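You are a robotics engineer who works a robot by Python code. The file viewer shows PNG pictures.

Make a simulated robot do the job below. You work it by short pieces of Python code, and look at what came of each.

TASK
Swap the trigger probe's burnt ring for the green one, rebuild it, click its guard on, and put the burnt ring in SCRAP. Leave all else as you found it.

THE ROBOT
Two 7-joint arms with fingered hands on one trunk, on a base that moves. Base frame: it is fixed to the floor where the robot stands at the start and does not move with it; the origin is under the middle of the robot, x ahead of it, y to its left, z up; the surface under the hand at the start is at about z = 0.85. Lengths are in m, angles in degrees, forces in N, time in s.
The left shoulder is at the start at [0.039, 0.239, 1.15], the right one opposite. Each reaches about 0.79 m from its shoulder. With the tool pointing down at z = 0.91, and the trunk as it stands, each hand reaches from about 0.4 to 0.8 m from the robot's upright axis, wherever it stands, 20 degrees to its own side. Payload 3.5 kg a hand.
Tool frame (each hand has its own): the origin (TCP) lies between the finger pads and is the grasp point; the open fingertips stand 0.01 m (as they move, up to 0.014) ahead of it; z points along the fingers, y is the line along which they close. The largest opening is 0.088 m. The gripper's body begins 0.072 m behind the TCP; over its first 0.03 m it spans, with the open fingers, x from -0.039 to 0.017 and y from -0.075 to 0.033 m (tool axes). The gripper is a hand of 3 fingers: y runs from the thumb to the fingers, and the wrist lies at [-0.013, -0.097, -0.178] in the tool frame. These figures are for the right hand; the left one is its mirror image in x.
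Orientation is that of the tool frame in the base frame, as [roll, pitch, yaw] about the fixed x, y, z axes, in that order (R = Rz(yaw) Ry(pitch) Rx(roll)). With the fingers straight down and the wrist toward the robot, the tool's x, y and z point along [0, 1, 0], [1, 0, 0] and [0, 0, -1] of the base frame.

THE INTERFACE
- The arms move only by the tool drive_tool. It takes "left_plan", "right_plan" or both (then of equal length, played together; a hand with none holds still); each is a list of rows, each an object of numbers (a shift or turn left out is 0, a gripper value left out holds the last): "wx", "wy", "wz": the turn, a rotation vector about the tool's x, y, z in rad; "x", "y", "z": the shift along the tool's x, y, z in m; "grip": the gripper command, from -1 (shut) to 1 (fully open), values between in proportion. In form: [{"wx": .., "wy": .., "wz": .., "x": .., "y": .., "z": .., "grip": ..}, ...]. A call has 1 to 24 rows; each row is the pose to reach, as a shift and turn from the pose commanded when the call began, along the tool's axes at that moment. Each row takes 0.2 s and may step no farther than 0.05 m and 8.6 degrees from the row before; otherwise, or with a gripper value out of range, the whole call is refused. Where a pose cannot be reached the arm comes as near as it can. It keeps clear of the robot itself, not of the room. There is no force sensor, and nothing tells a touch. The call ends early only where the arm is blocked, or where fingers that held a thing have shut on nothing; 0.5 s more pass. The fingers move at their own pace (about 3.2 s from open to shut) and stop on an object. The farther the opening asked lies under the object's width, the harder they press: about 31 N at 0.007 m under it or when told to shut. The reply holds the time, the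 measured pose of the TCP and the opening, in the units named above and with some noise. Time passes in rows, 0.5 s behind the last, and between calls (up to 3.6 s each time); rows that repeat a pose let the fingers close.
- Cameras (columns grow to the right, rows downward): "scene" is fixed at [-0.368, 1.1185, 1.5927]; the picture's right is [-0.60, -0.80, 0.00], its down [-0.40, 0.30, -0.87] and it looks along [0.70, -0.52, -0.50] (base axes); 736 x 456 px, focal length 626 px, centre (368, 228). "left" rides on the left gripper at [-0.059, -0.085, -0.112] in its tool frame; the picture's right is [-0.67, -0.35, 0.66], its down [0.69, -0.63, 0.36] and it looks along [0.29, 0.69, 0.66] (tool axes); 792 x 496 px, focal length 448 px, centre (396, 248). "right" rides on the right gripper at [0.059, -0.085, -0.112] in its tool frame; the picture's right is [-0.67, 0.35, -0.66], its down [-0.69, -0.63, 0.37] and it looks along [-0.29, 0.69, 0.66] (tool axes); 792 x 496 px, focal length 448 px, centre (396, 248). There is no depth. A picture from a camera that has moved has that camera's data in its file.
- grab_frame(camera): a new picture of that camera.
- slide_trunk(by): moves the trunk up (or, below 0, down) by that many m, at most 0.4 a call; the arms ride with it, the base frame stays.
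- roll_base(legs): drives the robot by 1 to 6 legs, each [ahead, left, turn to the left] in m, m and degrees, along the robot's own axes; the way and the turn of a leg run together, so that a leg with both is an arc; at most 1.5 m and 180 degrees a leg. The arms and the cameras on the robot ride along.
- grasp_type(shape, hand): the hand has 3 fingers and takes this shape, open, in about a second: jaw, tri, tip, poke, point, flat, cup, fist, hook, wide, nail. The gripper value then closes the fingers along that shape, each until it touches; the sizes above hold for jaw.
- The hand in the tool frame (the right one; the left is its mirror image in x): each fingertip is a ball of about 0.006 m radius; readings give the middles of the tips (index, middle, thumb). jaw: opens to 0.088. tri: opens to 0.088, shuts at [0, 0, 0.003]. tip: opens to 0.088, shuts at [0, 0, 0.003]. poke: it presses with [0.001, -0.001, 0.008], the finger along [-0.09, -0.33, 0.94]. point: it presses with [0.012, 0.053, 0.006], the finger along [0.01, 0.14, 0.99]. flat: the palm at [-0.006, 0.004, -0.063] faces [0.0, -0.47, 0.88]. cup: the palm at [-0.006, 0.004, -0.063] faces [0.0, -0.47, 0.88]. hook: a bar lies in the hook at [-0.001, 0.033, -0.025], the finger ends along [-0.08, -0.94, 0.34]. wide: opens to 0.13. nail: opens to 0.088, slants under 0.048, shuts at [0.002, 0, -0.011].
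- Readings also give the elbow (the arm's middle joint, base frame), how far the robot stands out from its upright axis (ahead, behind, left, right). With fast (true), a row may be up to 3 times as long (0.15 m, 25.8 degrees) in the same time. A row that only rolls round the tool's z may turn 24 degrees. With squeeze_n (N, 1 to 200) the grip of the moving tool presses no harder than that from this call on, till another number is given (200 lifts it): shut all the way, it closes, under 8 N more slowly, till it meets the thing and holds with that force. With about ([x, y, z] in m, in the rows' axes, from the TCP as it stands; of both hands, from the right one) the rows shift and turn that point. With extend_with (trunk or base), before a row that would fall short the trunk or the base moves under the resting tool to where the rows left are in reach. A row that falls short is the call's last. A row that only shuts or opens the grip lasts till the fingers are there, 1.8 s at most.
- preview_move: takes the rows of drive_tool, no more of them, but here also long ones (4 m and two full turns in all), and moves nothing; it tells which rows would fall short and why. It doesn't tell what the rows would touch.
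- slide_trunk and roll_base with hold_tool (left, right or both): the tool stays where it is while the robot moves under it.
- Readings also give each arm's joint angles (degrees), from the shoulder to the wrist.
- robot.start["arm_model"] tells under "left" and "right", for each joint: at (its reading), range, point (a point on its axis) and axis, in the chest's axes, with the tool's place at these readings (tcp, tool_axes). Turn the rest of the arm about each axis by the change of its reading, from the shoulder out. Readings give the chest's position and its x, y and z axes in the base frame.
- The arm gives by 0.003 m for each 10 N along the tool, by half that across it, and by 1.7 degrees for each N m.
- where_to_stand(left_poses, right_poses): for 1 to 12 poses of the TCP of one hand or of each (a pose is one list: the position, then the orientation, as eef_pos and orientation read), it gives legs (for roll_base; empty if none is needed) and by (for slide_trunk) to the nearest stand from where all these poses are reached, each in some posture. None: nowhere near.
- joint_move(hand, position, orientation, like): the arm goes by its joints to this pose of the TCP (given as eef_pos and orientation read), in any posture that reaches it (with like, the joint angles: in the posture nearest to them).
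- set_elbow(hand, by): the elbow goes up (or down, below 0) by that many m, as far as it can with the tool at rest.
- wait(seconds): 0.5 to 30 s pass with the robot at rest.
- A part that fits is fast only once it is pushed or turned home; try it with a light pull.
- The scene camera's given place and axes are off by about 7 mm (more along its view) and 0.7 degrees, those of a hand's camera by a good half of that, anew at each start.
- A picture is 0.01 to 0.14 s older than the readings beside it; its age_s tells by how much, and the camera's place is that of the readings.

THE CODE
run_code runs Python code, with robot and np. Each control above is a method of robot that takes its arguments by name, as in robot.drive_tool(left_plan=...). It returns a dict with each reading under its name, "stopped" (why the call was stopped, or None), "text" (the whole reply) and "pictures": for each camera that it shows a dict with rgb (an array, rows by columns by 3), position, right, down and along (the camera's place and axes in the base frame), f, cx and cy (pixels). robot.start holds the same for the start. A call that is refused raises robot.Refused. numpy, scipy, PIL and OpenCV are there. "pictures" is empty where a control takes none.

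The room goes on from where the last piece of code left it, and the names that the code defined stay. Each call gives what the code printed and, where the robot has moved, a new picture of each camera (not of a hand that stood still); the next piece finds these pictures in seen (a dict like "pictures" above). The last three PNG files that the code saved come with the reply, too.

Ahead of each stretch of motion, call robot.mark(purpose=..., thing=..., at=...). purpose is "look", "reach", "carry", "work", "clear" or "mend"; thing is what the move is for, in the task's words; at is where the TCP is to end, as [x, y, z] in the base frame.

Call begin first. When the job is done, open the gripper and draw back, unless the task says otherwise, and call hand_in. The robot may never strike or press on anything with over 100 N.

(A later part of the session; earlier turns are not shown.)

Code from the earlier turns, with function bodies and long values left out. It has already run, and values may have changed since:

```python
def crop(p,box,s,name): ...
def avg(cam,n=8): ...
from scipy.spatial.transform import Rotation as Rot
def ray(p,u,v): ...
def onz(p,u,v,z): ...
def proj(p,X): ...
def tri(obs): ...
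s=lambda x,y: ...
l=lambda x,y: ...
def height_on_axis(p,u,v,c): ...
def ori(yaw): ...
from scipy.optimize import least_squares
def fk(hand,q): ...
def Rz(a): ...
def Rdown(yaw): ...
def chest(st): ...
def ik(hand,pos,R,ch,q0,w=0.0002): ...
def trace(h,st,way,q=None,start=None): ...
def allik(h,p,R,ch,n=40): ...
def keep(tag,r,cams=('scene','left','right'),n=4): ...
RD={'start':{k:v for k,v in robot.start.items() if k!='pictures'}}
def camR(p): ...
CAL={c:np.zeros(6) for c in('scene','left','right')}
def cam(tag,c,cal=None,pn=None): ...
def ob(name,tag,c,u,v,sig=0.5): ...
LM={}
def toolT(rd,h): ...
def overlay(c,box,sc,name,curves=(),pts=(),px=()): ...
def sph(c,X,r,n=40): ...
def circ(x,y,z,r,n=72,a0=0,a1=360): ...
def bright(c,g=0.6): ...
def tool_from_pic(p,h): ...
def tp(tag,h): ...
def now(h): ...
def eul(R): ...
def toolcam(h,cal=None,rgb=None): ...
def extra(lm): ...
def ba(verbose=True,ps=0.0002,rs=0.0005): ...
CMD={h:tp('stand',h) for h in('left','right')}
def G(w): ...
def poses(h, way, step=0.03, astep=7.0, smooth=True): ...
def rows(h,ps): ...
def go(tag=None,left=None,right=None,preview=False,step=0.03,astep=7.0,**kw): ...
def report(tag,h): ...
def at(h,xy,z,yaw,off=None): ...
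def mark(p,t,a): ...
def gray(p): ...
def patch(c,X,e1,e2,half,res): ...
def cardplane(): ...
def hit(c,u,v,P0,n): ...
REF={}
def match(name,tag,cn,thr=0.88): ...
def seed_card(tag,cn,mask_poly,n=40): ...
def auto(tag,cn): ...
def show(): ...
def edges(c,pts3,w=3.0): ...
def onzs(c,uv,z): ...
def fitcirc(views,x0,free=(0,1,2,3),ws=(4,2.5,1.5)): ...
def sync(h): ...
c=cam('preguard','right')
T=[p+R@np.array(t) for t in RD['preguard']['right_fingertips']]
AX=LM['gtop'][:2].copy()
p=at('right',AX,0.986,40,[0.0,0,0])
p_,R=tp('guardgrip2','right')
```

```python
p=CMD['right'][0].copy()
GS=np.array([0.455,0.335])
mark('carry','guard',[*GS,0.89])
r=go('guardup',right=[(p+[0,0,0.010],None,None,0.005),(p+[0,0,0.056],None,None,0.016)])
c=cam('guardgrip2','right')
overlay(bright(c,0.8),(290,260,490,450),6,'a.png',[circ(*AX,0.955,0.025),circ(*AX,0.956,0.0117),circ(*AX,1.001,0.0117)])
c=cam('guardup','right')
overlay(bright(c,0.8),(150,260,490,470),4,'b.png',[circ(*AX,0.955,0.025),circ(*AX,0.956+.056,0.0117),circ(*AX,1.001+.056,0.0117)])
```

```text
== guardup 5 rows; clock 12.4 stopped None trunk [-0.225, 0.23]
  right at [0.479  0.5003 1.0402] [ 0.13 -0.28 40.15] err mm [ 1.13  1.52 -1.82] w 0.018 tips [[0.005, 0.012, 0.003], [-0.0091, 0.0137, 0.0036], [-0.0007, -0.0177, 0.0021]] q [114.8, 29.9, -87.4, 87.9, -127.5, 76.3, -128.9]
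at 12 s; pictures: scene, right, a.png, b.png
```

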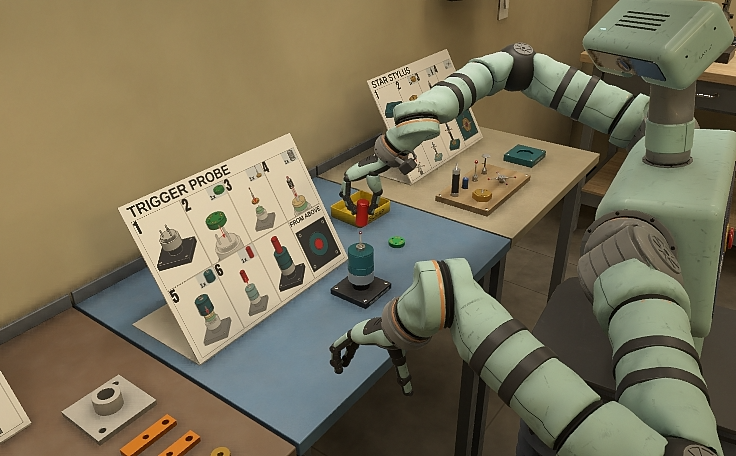

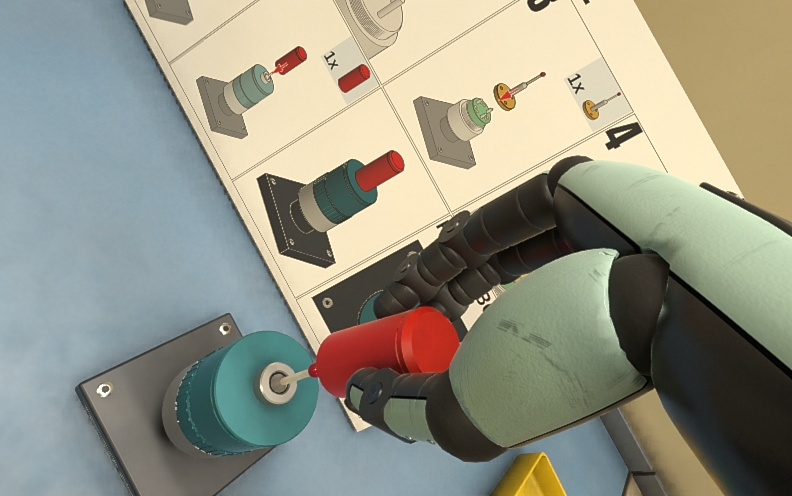

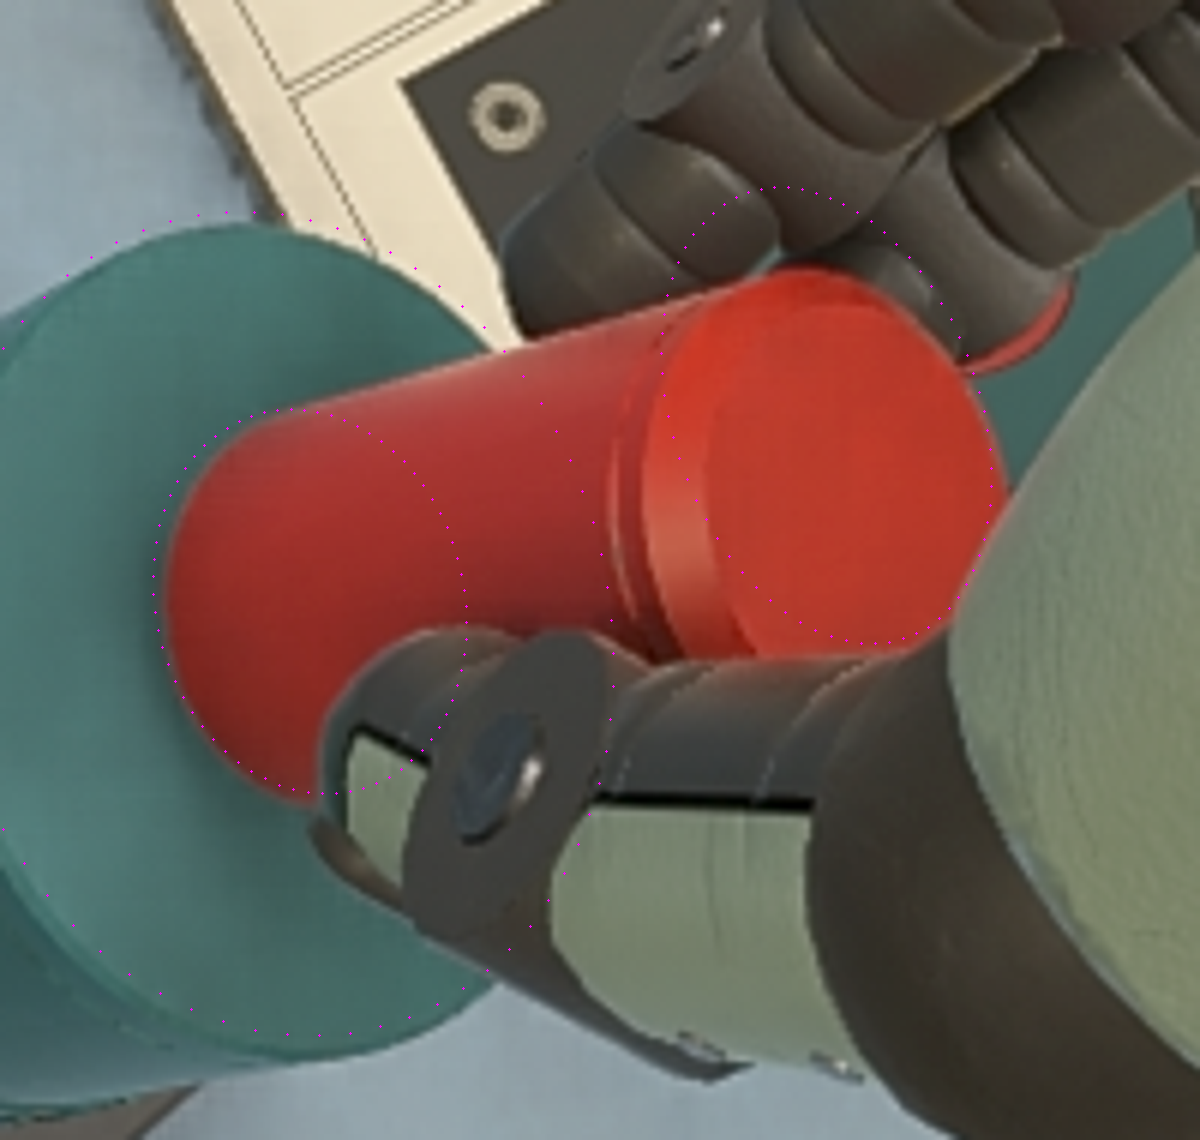

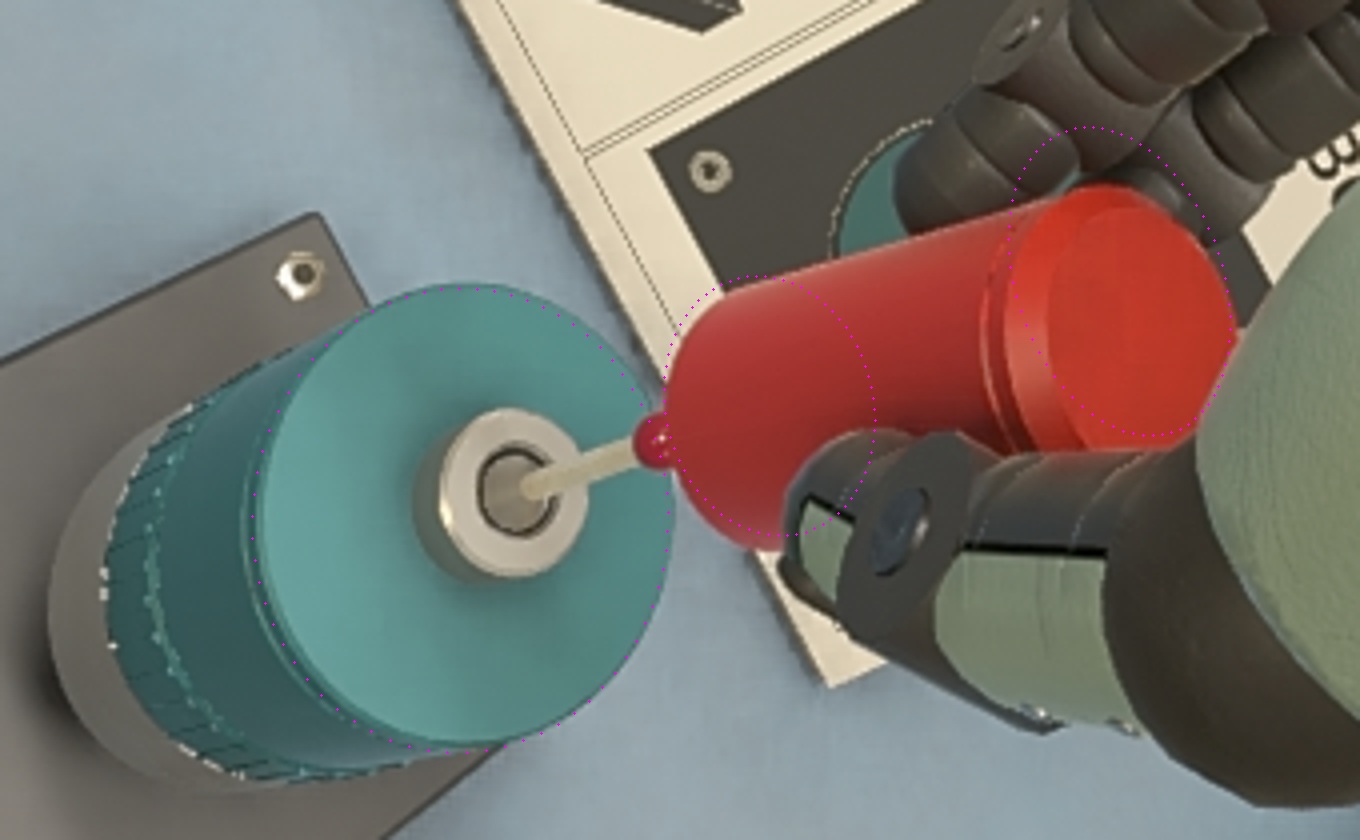

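```python
for nm,(x,y) in dict(sNL=(191,492),sFL=(790,194)).items(): REF[nm]=('preguard','right',80+x/5,280+y/5,'flat',0.005)
auto('guardup','right'); auto('guardopen','right'); ba(False); AX=LM['gtop'][:2].copy(); print(LM['gtop'])
# pose = x,y,z, rx,ry, yaw(deg) ; features in the object's frame
def xf(pose,P): return (Rot.from_rotvec([pose[3],pose[4],0]).as_matrix()@Rz(pose[5])@np.atleast_2d(P).T).T+pose[:3]
def feat(c,pose,f):
    if f[0]=='c':   # circle h,r,a0,a1 (angles from the direction toward the camera)
        d=c['position']-pose[:3]; a=np.degrees(np.arctan2(d[1],d[0]))-pose[5]
        return xf(pose,circ(0,0,f[1],f[2],max(8,int(abs(f[4]-f[3])/5)),a+f[3],a+f[4]))
    if f[0]=='s':   # silhouette h0,h1,r,side
        P=xf(pose,[[0,0,h] for h in np.linspace(f[1],f[2],20)]); ax=P[-1]-P[0]; ax/=np.linalg.norm(ax)
        d=c['position']-P[0]; d-=ax*(d@ax); D=np.linalg.norm(d); d/=D; k=f[3]/D
        return P+f[3]*(d*k+f[4]*np.cross(ax,d)*np.sqrt(1-k*k))
    if f[0]=='o':   # small circle h,R,phi,r
        return xf(pose,circ(f[2]*np.cos(np.radians(f[3])),f[2]*np.sin(np.radians(f[3])),f[1],f[4],20,0,342))
def fitpose(views,pose0,free,prior=None,ws=(5,3,2,1.5),pts=(),quiet=False):
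    x=np.array(pose0,float); free=list(free)
    for w in ws:
        E=[]
        for c,fs in views:
            for k,f in enumerate(fs(x) if callable(fs) else fs):
                P=feat(c,x,f); e=edges(c,P,w if c['f']<500 else min(w,2))
                if len(e): E.append((c,fs,k,e,np.linalg.norm(e[:,None]-proj(c,P)[None],axis=2).argmin(1)))
        def g(y):
            xx=x.copy(); xx[free]=y; res=[]
            for c,fs,k,e,idx in E:
                uv=proj(c,feat(c,xx,(fs(xx) if callable(fs) else fs)[k])); t=np.gradient(uv,axis=0); n=np.stack([t[:,1],-t[:,0]],1); n/=np.linalg.norm(n,axis=1)[:,None]
                d=((e-uv[idx])*n[idx]).sum(1); res.append(np.sign(d)*np.sqrt(np.log1p((d/0.5)**2))*0.5)
            for c,P,uv,wt in pts: res.append((proj(c,xf(xx,P)[0])-uv)*wt)
            if prior: res.append(np.atleast_1d(prior(xx)))
            return np.concatenate(res)
        r=least_squares(g,x[free],x_scale='jac',diff_step=None); x[free]=r.x
    if not quiet:
        sd=np.sqrt(np.diag(np.linalg.pinv(r.jac.T@r.jac)))
        print('pose',np.round(x[:3],5).tolist(),'tilt',np.round(np.degrees(x[3:5]),2),'yaw',round(x[5],2),np.round(x[6:],5).tolist(),'med',round(float(np.median(np.abs(r.fun))),2),'n',len(r.fun),'sd',sd)
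    return x
def drawpose(c,pose,fs,box,sc,name,g=0.8,pts=()): return overlay(bright(c,g),box,sc,name,[feat(c,pose,f) for f in (fs(pose) if callable(fs) else fs)],pts)
gm=lambda x:[('c',0,x[6],-90,90),('s',0.002,0.04,x[6],1),('s',0.002,0.04,x[6],-1),('c',x[7],x[6],-100,100),('c',x[8],x[9],-180,180)]
g0=fitpose([(cam('preguard','right'),gm),(cam('stand','right'),gm)],[*AX,0.955,0,0,0,0.0116,0.045,0.0475,0.0095],(2,6,7,8,9),ws=(3,2,1.5))
drawpose(cam('preguard','right'),g0,gm,(250,300,390,420),8,'a.png')
c=cam('guardup','right'); pr,Rr=tp('guardup','right')
zb=g0[2]+0.001+pr[2]-0.9857
top=onz(c,150+1148/4,260+345/4,zb+g0[8]); bot=onz(c,150+772/4,260+418/4,zb); a=(top-bot)/np.linalg.norm(top-bot); print(top,bot,a)
gm2=lambda x:[('c',0,x[6],-90,70),('s',0.002,0.04,x[6],-1),('c',x[7],x[6],-120,20),('c',x[8],x[9],-170,20)]
gm3=lambda x:[('c',0,x[6],-80,80),('s',0.002,0.025,x[6],-1),('s',0.002,0.025,x[6],1)]
g1=fitpose([(c,gm2)],[*bot,-a[1],a[0],0,*g0[6:]],(0,1,2,3,4),prior=lambda x:(x[2]-zb)/0.0005)
drawpose(c,g1,gm2,(290,280,480,430),7,'b.png'); drawpose(cam('guardup','scene'),g1,gm,(335,185,395,245),16,'c.png')
print('in tool',Rr.T@(g1[:3]-pr),Rr.T@(xf(g1,[0,0,0.027])[0]-pr))
```

```text
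guardup right matched 30
guardopen right matched 2
rms 0.29754747104005314 [] tips [ 1.5861  3.5285 -1.1538 -1.3397 -1.8139  0.2719  1.3194 -0.0547]
[0.4778 0.499  1.0024]
pose [0.47776, 0.49904, 0.95588] tilt [0. 0.] yaw 0.0 [0.01186, 0.04465, 0.0472, 0.01031] med 0.4 n 329 sd [0.0003 0.0001 0.0003 0.0003 0.0001]
[0.4757 0.4933 1.0586] [0.4768 0.4973 1.0114] [-0.0232 -0.0844  0.9962]
pose [0.47697, 0.49756, 1.01175] tilt [ 4.87 -1.67] yaw 0.0 [0.01186, 0.04465, 0.0472, 0.01031] med 0.28 n 110 sd [0.0003 0.0001 0.0004 0.0033 0.0042]
in tool [-0.0009 -0.0034  0.0284] [-0.0021 -0.0054  0.0015]
at 12 s; pictures: a.png, b.png, c.png
```

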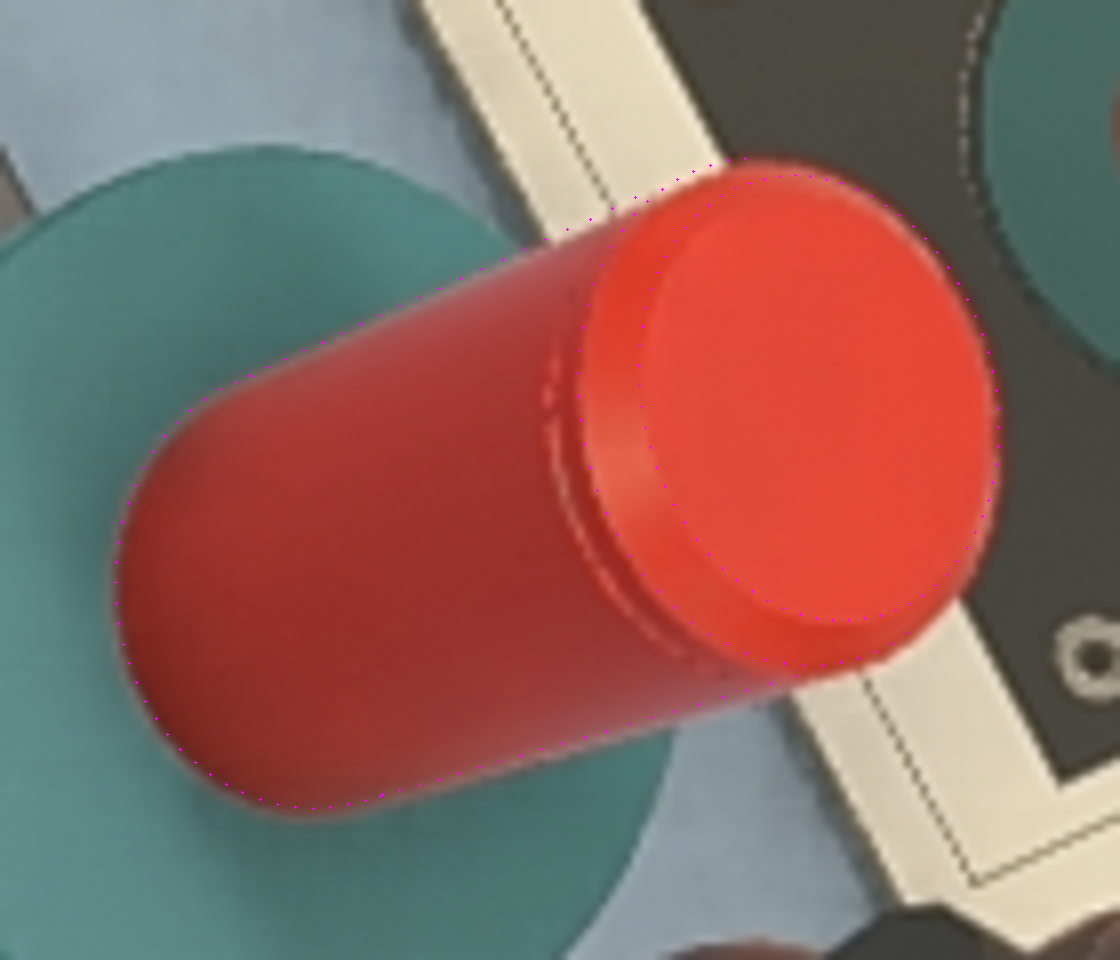

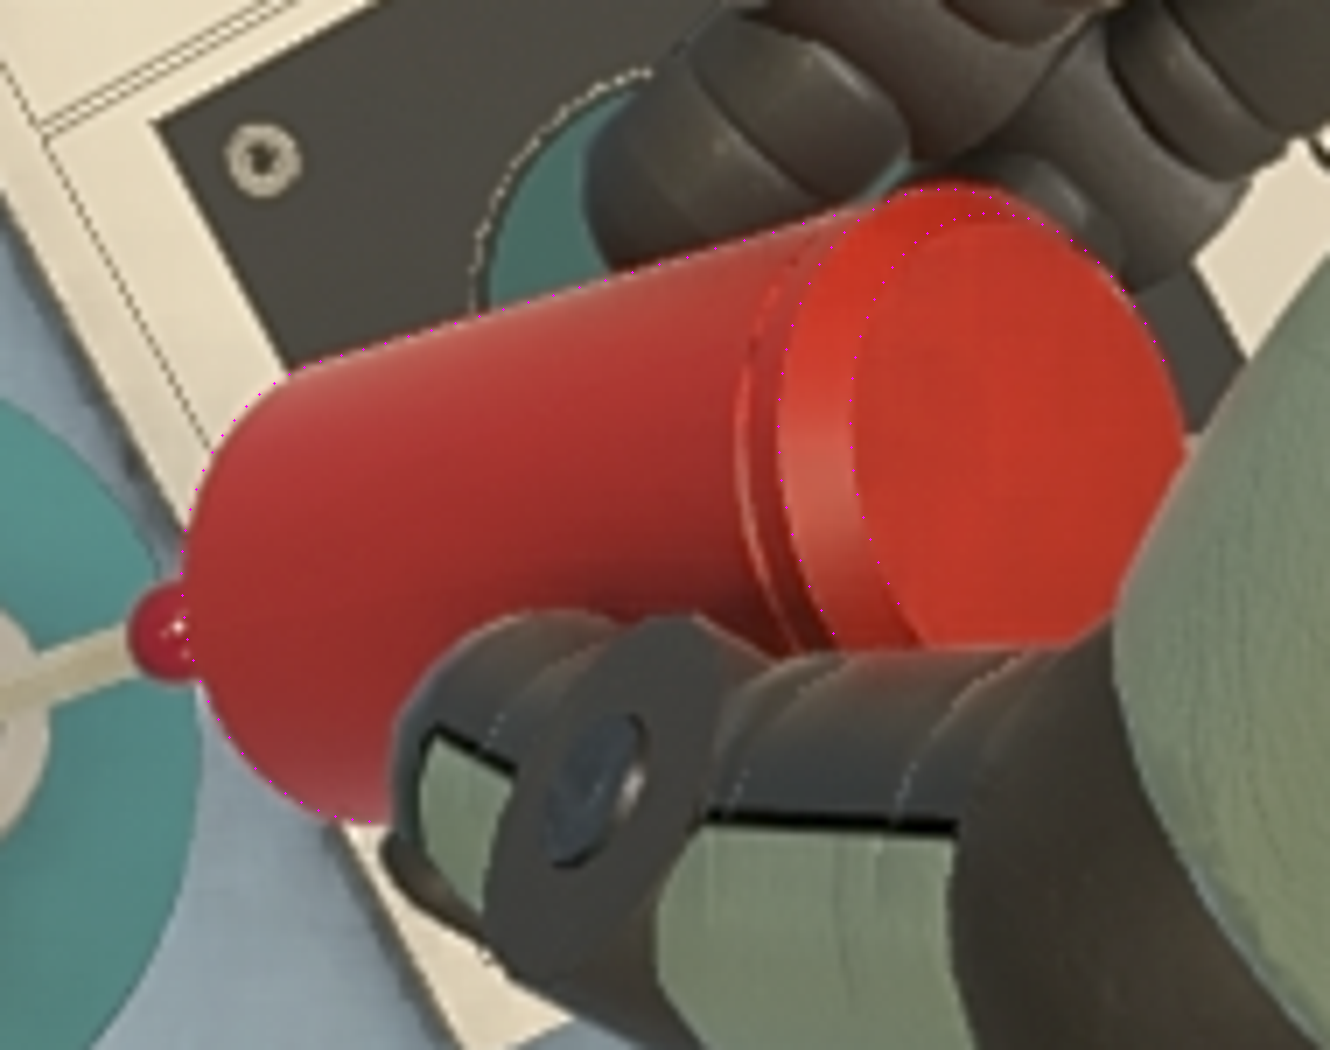

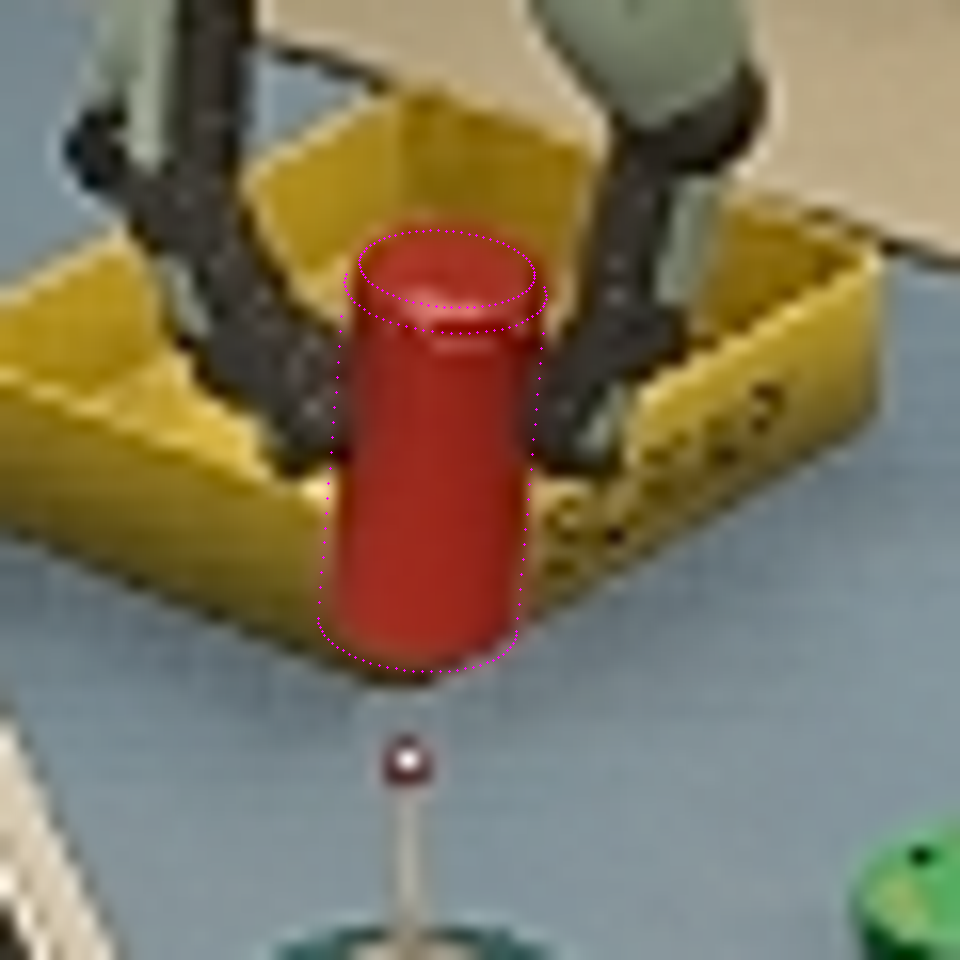

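```python
def objR(pose): return Rot.from_rotvec([pose[3],pose[4],0]).as_matrix()@Rz(pose[5])
def inhand(tag,h,pose):
    p,R=tp(tag,h); return R.T@(pose[:3]-p),R.T@objR(pose)
def tool_for(ih,pos,yaw):
    R=Rz(yaw)@ih[1].T; return np.array(pos)-R@ih[0],R
# table height from the plate's lower corners
ob('pNLb','start','left',280+492/4,20+1298/4,0.8); ob('pNLb','start','scene',320+45.8,215+94,0.8); ob('pNLb','stand','right',150+41/6,245+553/6,0.8); ob('pNLb','preguard','right',80+35/5,280+492/5,0.8)
ob('pNRb','start','left',280+733/4,20+930/4,0.8); ob('pNRb','stand','right',150+568/6,245+1056/6,0.8)
ba(False); print(LM['pNLb'],LM['pNRb'],LM['ring'])
IHg=inhand('guardup','right',g1)
sync('right')
p,R=tool_for(IHg,[*GS,0.858+0.012],-15); print(p,eul(R))
p0=CMD['right'][0]
r=go('guardover',right=[(p0+[-0.008,-0.055,0.003],Rz(-5)@CMD['right'][1]),(p+[0.003,0.03,0.09],R),(p+[0,0,0.035],R),(p,R,None,0.018)],step=0.035)
```

```text
rms 0.29757093277658975 [] tips [ 1.5889  3.5151 -1.1477 -1.3474 -1.8126  0.2781  1.3223 -0.0534]
[0.4228 0.5279 0.8571] [0.4481 0.4445 0.8568] [0.5739 0.3257 0.8666]
[0.4591 0.3393 0.898 ] [-2.52  4.14 25.06]
== guardover 9 rows; clock 14.6 stopped None trunk [-0.225, 0.23]
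  right at [0.4575 0.3402 0.8999] [-2.72  4.37 24.88] err mm [-1.53  0.97  1.86] w 0.0167 tips [[0.005, 0.012, 0.003], [-0.0086, 0.0134, 0.004], [0.0003, -0.0169, 0.002]] q [103.5, 43.8, -100.9, 118.7, -149.7, 84.0, -99.3]
at 15 s; pictures: scene, right
```

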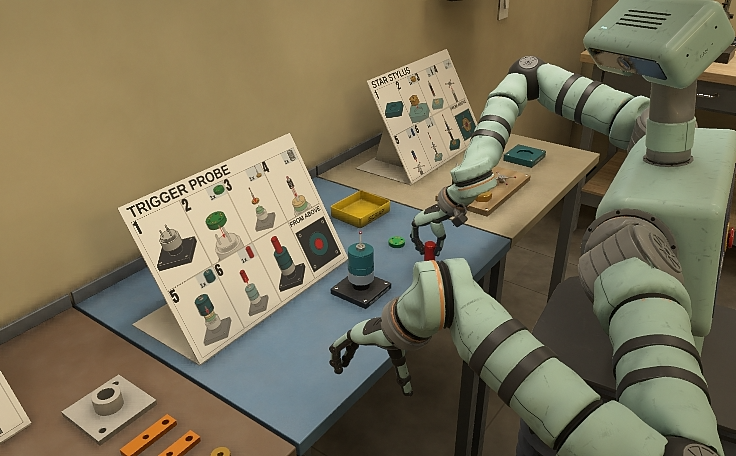

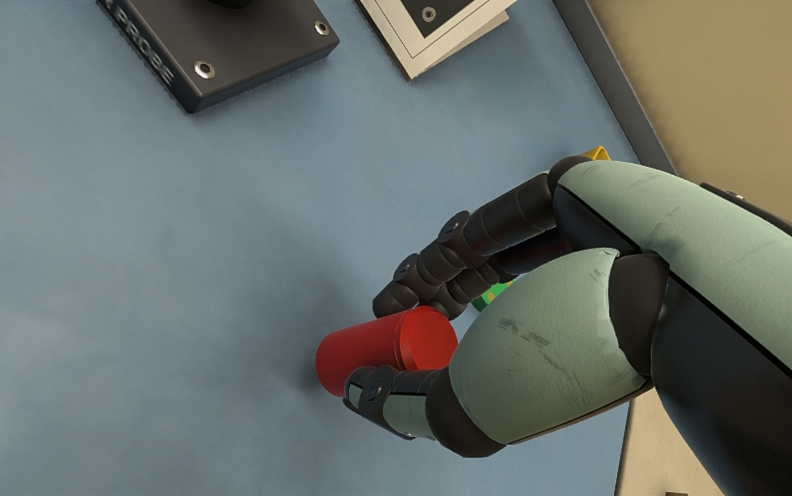

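```python
c=cam('guardover','right')
LM['sFR']=LM['sNR']+LM['sFL']-LM['sNL']
overlay(bright(c,0.8),(160,0,460,130),5,'a.png',[],[LM[n] for n in('sNR','sFR','pNRb','cs2','cardBR')])
```

```text
at 15 s; pictures: a.png
```

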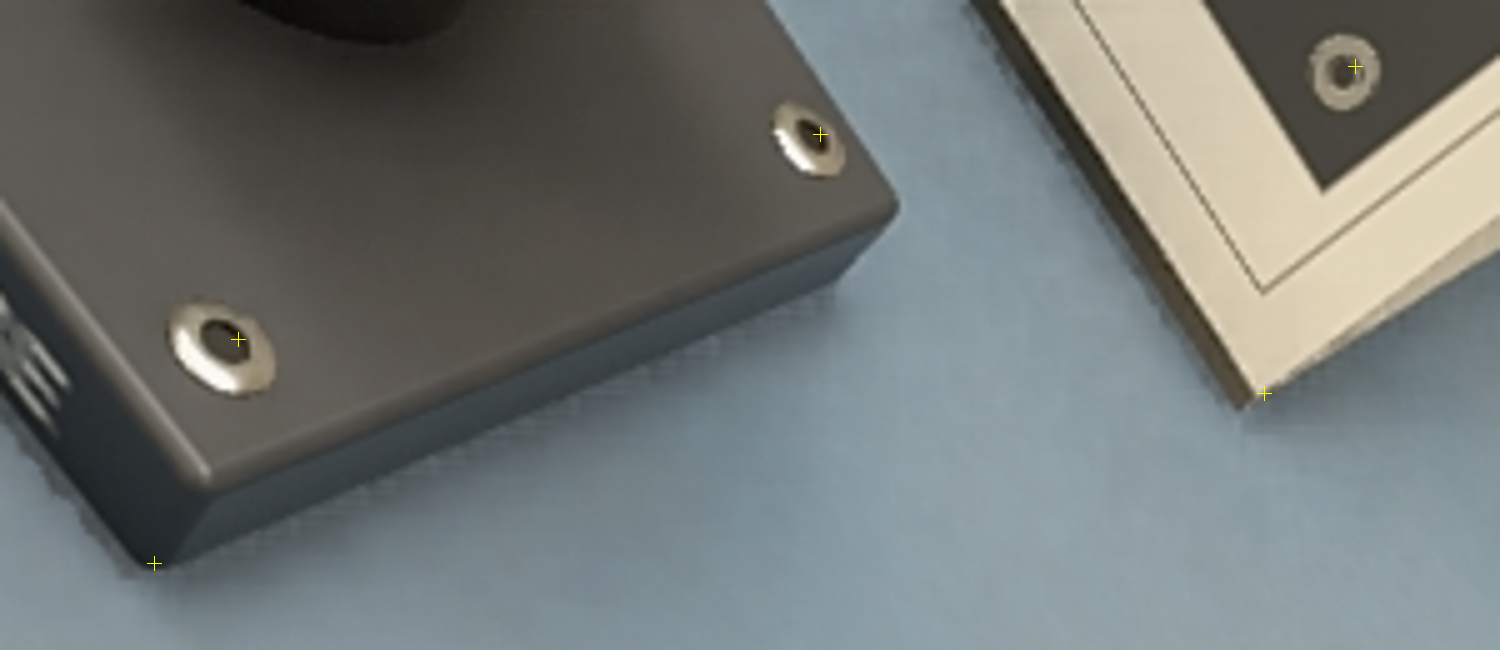

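```python
for n,a in dict(sNR=(226,342),sFR=(813,135),cs2=(1345,72),cardBR=(1256,397),pNRb=(152,570)).items(): ob(n,'guardover','right',160+a[0]/5,a[1]/5)
ba(False); show()
sync('right'); p,R=CMD['right']; zb=(p+R@IHg[0])[2]; print(zb)
p1=p+[0,0,0.8565-zb]
r=go('guarddown',right=[(p1+[0,0,0.004],None,None),(p1,None,None),(p1,None,None),(p1,None,G(0.046))])
```

```text
rms 0.3064829337710458 [] tips [ 1.3876  3.6196 -1.1853 -1.1584 -1.9471  0.2629  1.1382  0.0201]
scene [ 0.0014 -0.005   0.0015  0.0044  0.0038  0.0101]
left [-0.004  -0.0024  0.0019  0.0047 -0.0033  0.0036]
right [-0.0039 -0.0006  0.0034  0.0058  0.0042 -0.0007]
ball3 [0.6527 0.6382 1.0619]
ball4 [0.6741 0.54   1.0493]
cardBL [0.4699 0.853  0.8601]
cardBR [0.588  0.4531 0.8601]
cardTR [0.729  0.4964 1.1193]
cs2 [0.5949 0.4787 0.8841]
gtop [0.4783 0.4993 1.002 ]
h1 [0.5885 0.3285 0.8657]
h2 [0.5724 0.314  0.8657]
ring [0.5744 0.3258 0.8657]
sFL [0.5023 0.5441 0.8697]
sNL [0.4337 0.5232 0.8697]
sNR [0.4542 0.4547 0.8697]
pNLb [0.4233 0.5283 0.8563]
pNRb [0.4492 0.4447 0.8554]
sFR [0.5218 0.4751 0.8706]
0.871887239762024
== guarddown 4 rows; clock 16.6 stopped None trunk [-0.225, 0.23]
  right at [0.4585 0.3381 0.8842] [-2.68  4.41 24.95] err mm [ 1.02 -2.15 -0.31] w 0.0453 tips [[0.0046, 0.0279, 0.0043], [-0.009, 0.0284, 0.003], [-0.0012, -0.0298, 0.0034]] q [101.8, 42.7, -102.0, 117.8, -151.8, 83.3, -98.0]
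at 17 s; pictures: scene, right
```

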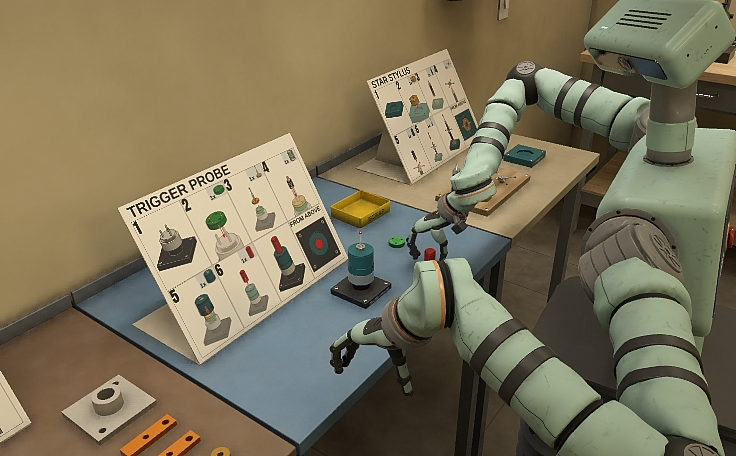

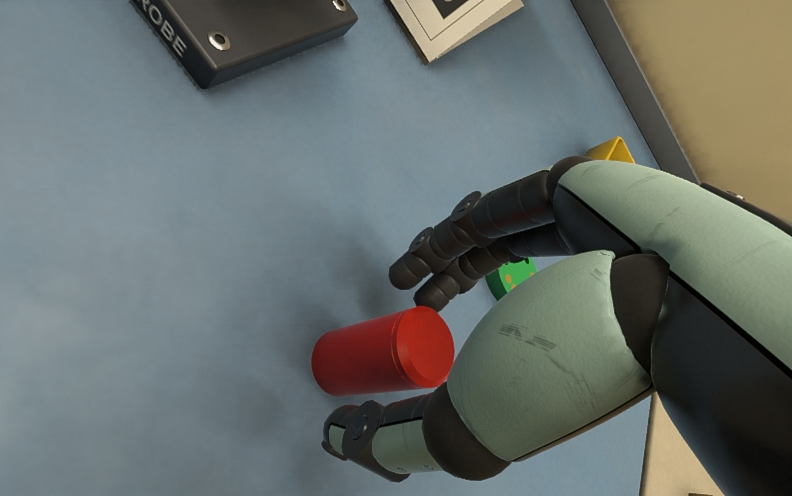

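```python
AX=LM['gtop'][:2].copy()
sync('right'); sync('left')
pr=CMD['right'][0]
RW=[(pr+[0,0,0.05],25,None,0.025),((0.525,0.335,0.96),65)]
LW=[((0.33,0.61,1.04),0),(at('left',AX,1.02,-15),-15)]
go(left=LW,right=RW,preview=True,step=0.04)
rd=RD['guarddown']; CH=(np.array(rd['chest position']),np.array(rd['chest axes']).T)
q0=np.array(rd['left_joint angles'])
for ql in ([77,52,-54,109,85,-94,60],[100,58,-85,109,85,-70,60],[60,35,-28,109,85,-115,60]):
    q1,e,J=ik('left',at('left',AX,1.03,-15),Rdown(-15),CH,np.array(ql,float)); print(np.round(q1),e,J[3])
    for t in np.linspace(0,1,9): 
        p,R,J=fk('left',q0+(q1-q0)*t); print('   ',CH[1]@p+CH[0],eul(CH[1]@R))
def fakecam(h,p,R):
    t=toolcam(h); return dict(t,position=p+R@t['position'],right=R@t['right'],down=R@t['down'],along=R@t['along'])
print(proj(fakecam('right',np.array([0.525,0.335,0.96]),Rdown(65)),np.array([[*AX,0.87],[*AX,0.92],[*AX,1.0],[*AX,1.04]])))
```

```text
11 rows every row is in reach
left fingertips at the last pose, as now bent (base frame): [[0.523, 0.477, 1.021], [0.528, 0.49, 1.02], [0.429, 0.508, 1.022]]
right fingertips at the last pose, as now bent (base frame): [[0.531, 0.364, 0.956], [0.544, 0.359, 0.955], [0.512, 0.309, 0.956]]
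[ 77.  51. -48. 105.  95. -88.  55.] 2.9443831455979602e-06 [0.1703 0.704  1.1257]
    [0.1297 0.7312 1.0119] [-0.05  0.02 22.52]
    [0.167  0.7285 0.994 ] [-7.65 -1.8  22.22]
    [0.2148 0.7148 0.9801] [-14.14  -2.86  19.8 ]
    [0.2689 0.6895 0.9732] [-18.76  -3.5   15.39]
    [0.3238 0.654  0.9744] [-20.9   -3.88   9.41]
    [0.3742 0.6113 0.9827] [-20.13  -3.88   2.5 ]
    [0.4166 0.5668 0.9956] [-16.3   -3.28  -4.51]
    [0.4505 0.5267 1.0113] [ -9.5   -1.92 -10.67]
    [0.4778 0.4973 1.03  ] [  0.  -0. -15.]
[ 98.  61. -79. 105.  98. -63.  52.] 4.9504586735935175e-06 [0.1579 0.7068 1.2233]
    [0.1297 0.7312 1.0119] [-0.05  0.02 22.52]
    [0.1845 0.7119 0.992 ] [-10.64  -2.53  19.72]
    [0.2455 0.68   0.9819] [-18.9   -4.31  14.94]
    [0.3051 0.6372 0.9813] [-24.06  -5.47   8.56]
    [0.3567 0.5885 0.987 ] [-25.69  -5.87   1.31]
    [0.3974 0.5417 0.9949] [-23.74  -5.28  -5.81]
    [0.4284 0.5058 1.0025] [-18.48  -3.67 -11.58]
    [0.4538 0.4893 1.0118] [-10.38  -1.54 -14.88]
    [0.4778 0.4973 1.03  ] [  0.  -0. -15.]
[  64.   35.  -25.  104.   93. -115.   56.] 2.057825837816829e-06 [0.1904 0.6584 1.0392]
    [0.1297 0.7312 1.0119] [-0.05  0.02 22.52]
    [0.1503 0.7425 0.9942] [-5.55 -1.33 24.74]
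    [0.1848 0.7416 0.9751] [-11.    -1.7   24.47]
    [0.2321 0.7275 0.9603] [-15.49  -1.61  21.6 ]
    [0.288  0.6996 0.9543] [-18.2   -1.51  16.35]
    [0.346  0.6592 0.9595] [-18.41  -1.56   9.25]
    [0.3998 0.6089 0.9755] [-15.57  -1.59   1.05]
    [0.4443 0.5533 1.    ] [-9.42 -1.17 -7.36]
    [0.4778 0.4973 1.03  ] [  0.  -0. -15.]
[[ 244.3802   86.3439]
 [ 286.6855   27.6353]
 [ 386.7506 -111.2287]
 [ 462.6859 -216.607 ]]
at 17 s; pictures: scene
```

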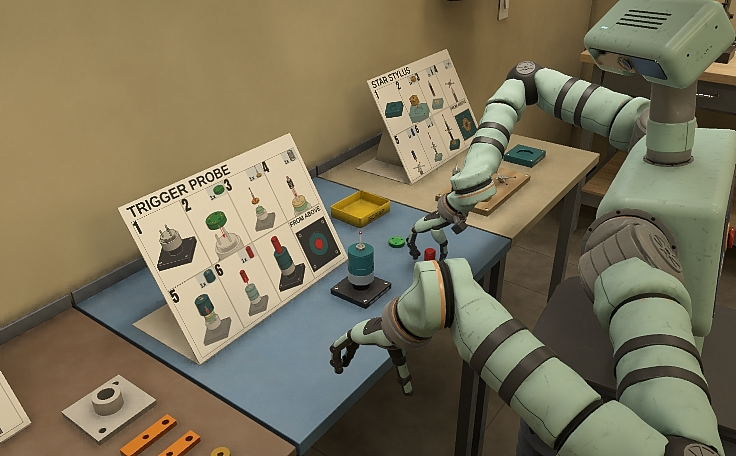

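```python
WP=np.array([0.485,0.305,0.985]); WY=70
print(proj(fakecam('right',WP,Rdown(WY)),np.array([[*AX,0.87],[*AX,0.92],[*AX,1.0],[*AX,1.04],LM['ring']])))
RW=[(pr+[0,0,0.05],25,None,0.025),(WP,WY)]
LW=[((0.33,0.61,1.04),0),(at('left',AX,1.025,-20),-20,G(0.08))]
mark('reach','teal cap of the trigger probe',at('left',AX,0.945,-20))
r=go('precap',left=LW,right=RW,step=0.04); print(r['text'])
```

```text
[[311.2249 123.2262]
 [351.9069  81.2403]
 [439.9935  -9.6697]
 [500.1514 -71.7556]
 [379.9216 399.3546]]
== precap 11 rows; clock 19.8 stopped None trunk [-0.225, 0.23]
  left at [0.4295 0.5351 1.0356] [ -0.15  -0.06 -13.29] err mm [-48.15  37.67  10.62] w 0.0812 tips [[-0.0044, 0.0444, 0.0035], [0.0091, 0.0456, 0.0038], [-0.0001, -0.0463, 0.0017]] q [-66.0, 146.1, 81.5, 106.0, 106.2, -50.1, 42.1]
  right at [0.4847 0.3046 0.9848] [ 0.05 -0.09 70.12] err mm [-0.27 -0.43 -0.22] w 0.0453 tips [[0.0046, 0.0279, 0.0043], [-0.009, 0.0284, 0.003], [-0.0012, -0.0298, 0.0034]] q [108.2, 68.4, -99.0, 121.5, -113.6, 43.1, -153.6]
clock: 19.8
left_eef_pos: [0.4295, 0.5348, 1.0357]
left_orientation: [-179.9, 0.1, 76.8]
left_gripper_width: 0.0812
left_shape: jaw
left_fingertips: [[-0.0044, 0.0444, 0.0035], [0.0091, 0.0456, 0.0038], [-0.0001, -0.0463, 0.0017]]
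left_joint angles: [-66.0, 146.1, 81.5, 106.0, 106.2, -50.1, 42.1]
left_elbow: [0.0856, 0.699, 1.2684]
left hand out of reach, approached as far as the arm can: row 10 (row 10: joint 1, 2 at its end (1 is at the shoulder); short by 0.025 m and 3.0 degrees)
right_eef_pos: [0.4825, 0.3069, 0.9847]
right_orientation: [179.9, -0.1, 160.3]
right_gripper_width: 0.0453
right_shape: jaw
right_fingertips: [[0.0046, 0.0279, 0.0043], [-0.009, 0.0284, 0.003], [-0.0012, -0.0298, 0.0034]]
right_joint angles: [108.2, 68.4, -99.0, 121.5, -113.6, 43.1, -153.6]
right_elbow: [0.4486, -0.063, 1.2579]
left joints allow a turn about the tool's z of: [10.0, 0.0]
right joints allow a turn about the tool's z of: [360.0, 0.0]
trunk travel left (down, up): [-0.225, 0.23]
robot x, y, heading: [0.017, 0.2155, 22.7]
stands out: [0.564, 0.244, 0.494, 0.494]
chest position: [0.0316, 0.2229, 1.1463]
chest axes: [[0.9137, 0.3803, -0.1434], [-0.3843, 0.9232, -0.0001], [0.1323, 0.0552, 0.9897]]
at 20 s; pictures: scene, right, left
```

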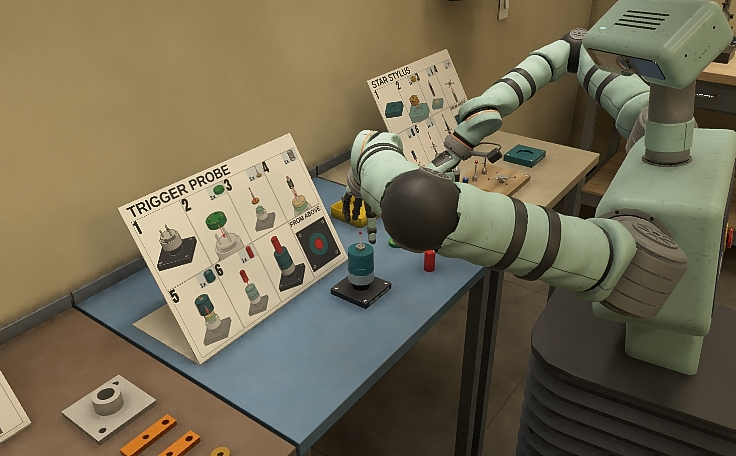

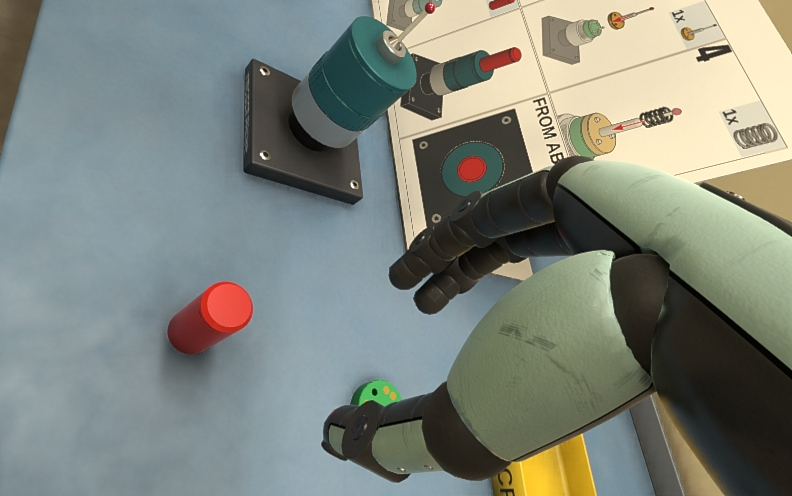

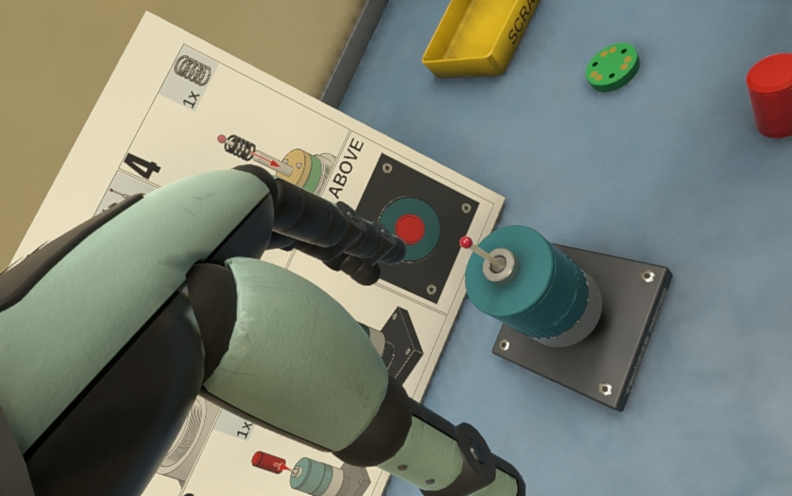

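```python
auto('precap','left'); auto('precap','right')
cl,cr=cam('precap','left'),cam('precap','right')
overlay(cl,(440,180,690,420),6,'a.png',[],[LM[n] for n in('sNR','sNL','sFL','cs2','cardBR')])
overlay(cr,(230,0,460,220),6,'b.png',[],[LM[n] for n in('sNR','sNL','sFR','cs2','cardBR')])
overlay(cl,(570,30,660,100),12,'c.png',[],[LM[n] for n in('h1','h2','ring')])
rd=RD['precap']; CH=(np.array(rd['chest position']),np.array(rd['chest axes']).T)
q0=np.array(rd['left_joint angles'])
for tgt,ql in (((0.47,0.505,1.05),[77,52,-54,109,85,-94,60]),((0.47,0.505,1.05),[115,58,-100,109,100,-50,50]),((0.47,0.505,1.05),[60,20,-15,109,85,-125,60])):
    q1,e,J=ik('left',tgt,Rdown(-15),CH,np.array(ql,float)); print(np.round(q1),e,J[3])
    for t in np.linspace(0,1,11): 
        p,R,J=fk('left',q0+(q1-q0)*t); print('   ',CH[1]@p+CH[0],eul(CH[1]@R),CH[1]@J[3]+CH[0])
```

```text
precap left matched 12
precap right matched 3
[ 78.  54. -47. 106.  99. -90.  55.] 3.150807923216802e-06 [0.1654 0.7113 1.1378]
    [0.4288 0.5326 1.0374] [  0.03   0.02 -13.28] [0.0873 0.6977 1.2698]
    [0.411  0.6319 1.0852] [ 8.98 -2.36 -2.88] [0.0337 0.7042 1.2983]
    [0.3746 0.7154 1.1258] [12.51 -6.16  7.56] [-0.021   0.7111  1.3028]
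    [0.3323 0.7773 1.1437] [11.01 -9.31 16.9 ] [-0.0671  0.7201  1.2842]
    [0.3014 0.8142 1.1349] [  5.99 -10.43  23.88] [-0.0955  0.7316  1.2479]
    [0.2952 0.8237 1.1066] [-0.46 -9.39 27.06] [-0.1001  0.7444  1.202 ]
    [0.3172 0.8042 1.073 ] [-6.46 -7.18 25.55] [-0.0786  0.7557  1.1567]
    [0.36   0.756  1.0475] [-10.5   -5.    19.43] [-0.0334  0.7618  1.1219]
    [0.4088 0.6834 1.037 ] [-11.34  -3.46   9.63] [0.0289 0.7585 1.1052]
    [0.4484 0.5954 1.0402] [-7.98 -2.17 -2.42] [0.0988 0.7424 1.1106]
    [0.47  0.505 1.05 ] [  0.  -0. -15.] [0.1654 0.7113 1.1378]
[116.  64. -99. 107. 104. -50.  47.] 2.0768223961549584e-06 [0.1431 0.6943 1.2868]
    [0.4288 0.5326 1.0374] [  0.03   0.02 -13.28] [0.0873 0.6977 1.2698]
    [0.4138 0.6294 1.0834] [ 8.24 -3.02 -3.05] [0.0349 0.6994 1.3059]
    [0.3815 0.7118 1.1239] [10.08 -7.99  7.36] [-0.0205  0.7037  1.3147]
    [0.3465 0.7701 1.1404] [  6.05 -12.24  16.5 ] [-0.0658  0.7128  1.2981]
    [0.3282 0.7988 1.1296] [ -1.71 -14.1   22.82] [-0.0901  0.7266  1.2641]
    [0.3383 0.794  1.1027] [-10.27 -13.59  24.65] [-0.0869  0.7427  1.2248]
    [0.373  0.7555 1.0759] [-17.03 -11.91  21.27] [-0.0566  0.7564  1.1935]
    [0.4162 0.6898 1.0591] [-20.12 -10.05  13.44] [-0.0062  0.7624  1.181 ]
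    [0.4501 0.6117 1.052 ] [-18.37  -7.93   3.  ] [0.0528 0.7557 1.1935]
    [0.4666 0.5431 1.0491] [-11.5   -4.71  -7.45] [0.1066 0.7332 1.2307]
    [0.47  0.505 1.05 ] [  0.  -0. -15.] [0.1431 0.6943 1.2868]
[  63.   28.  -15.  105.   97. -131.   61.] 3.455473067482643e-06 [0.2045 0.6345 1.0196]
    [0.4288 0.5326 1.0374] [  0.03   0.02 -13.28] [0.0873 0.6977 1.2698]
    [0.4028 0.6497 1.0952] [10.16 -2.53 -0.94] [0.0223 0.7101 1.2931]
    [0.3505 0.7451 1.1394] [14.13 -6.18 11.46] [-0.0419  0.7197  1.2878]
    [0.2901 0.8137 1.1522] [12.59 -8.49 22.6 ] [-0.0936  0.7286  1.2554]
    [0.2444 0.8534 1.1308] [ 7.46 -8.02 30.86] [-0.1226  0.737   1.2023]
    [0.2304 0.8632 1.0863] [ 1.   -5.05 34.46] [-0.1224  0.7437  1.1387]
    [0.2537 0.8426 1.0374] [-5.09 -1.16 32.45] [-0.0911  0.7457  1.0766]
    [0.3066 0.7922 1.0028] [-9.55  1.78 25.11] [-0.0325  0.7391  1.0273]
    [0.3724 0.7151 0.9937] [-11.05   2.65  13.73] [0.0445 0.72   0.9996]
    [0.432  0.6168 1.0117] [-8.16  1.63 -0.1 ] [0.1279 0.6855 0.9975]
    [0.47  0.505 1.05 ] [  0.  -0. -15.] [0.2045 0.6345 1.0196]
at 20 s; pictures: a.png, b.png, c.png
```

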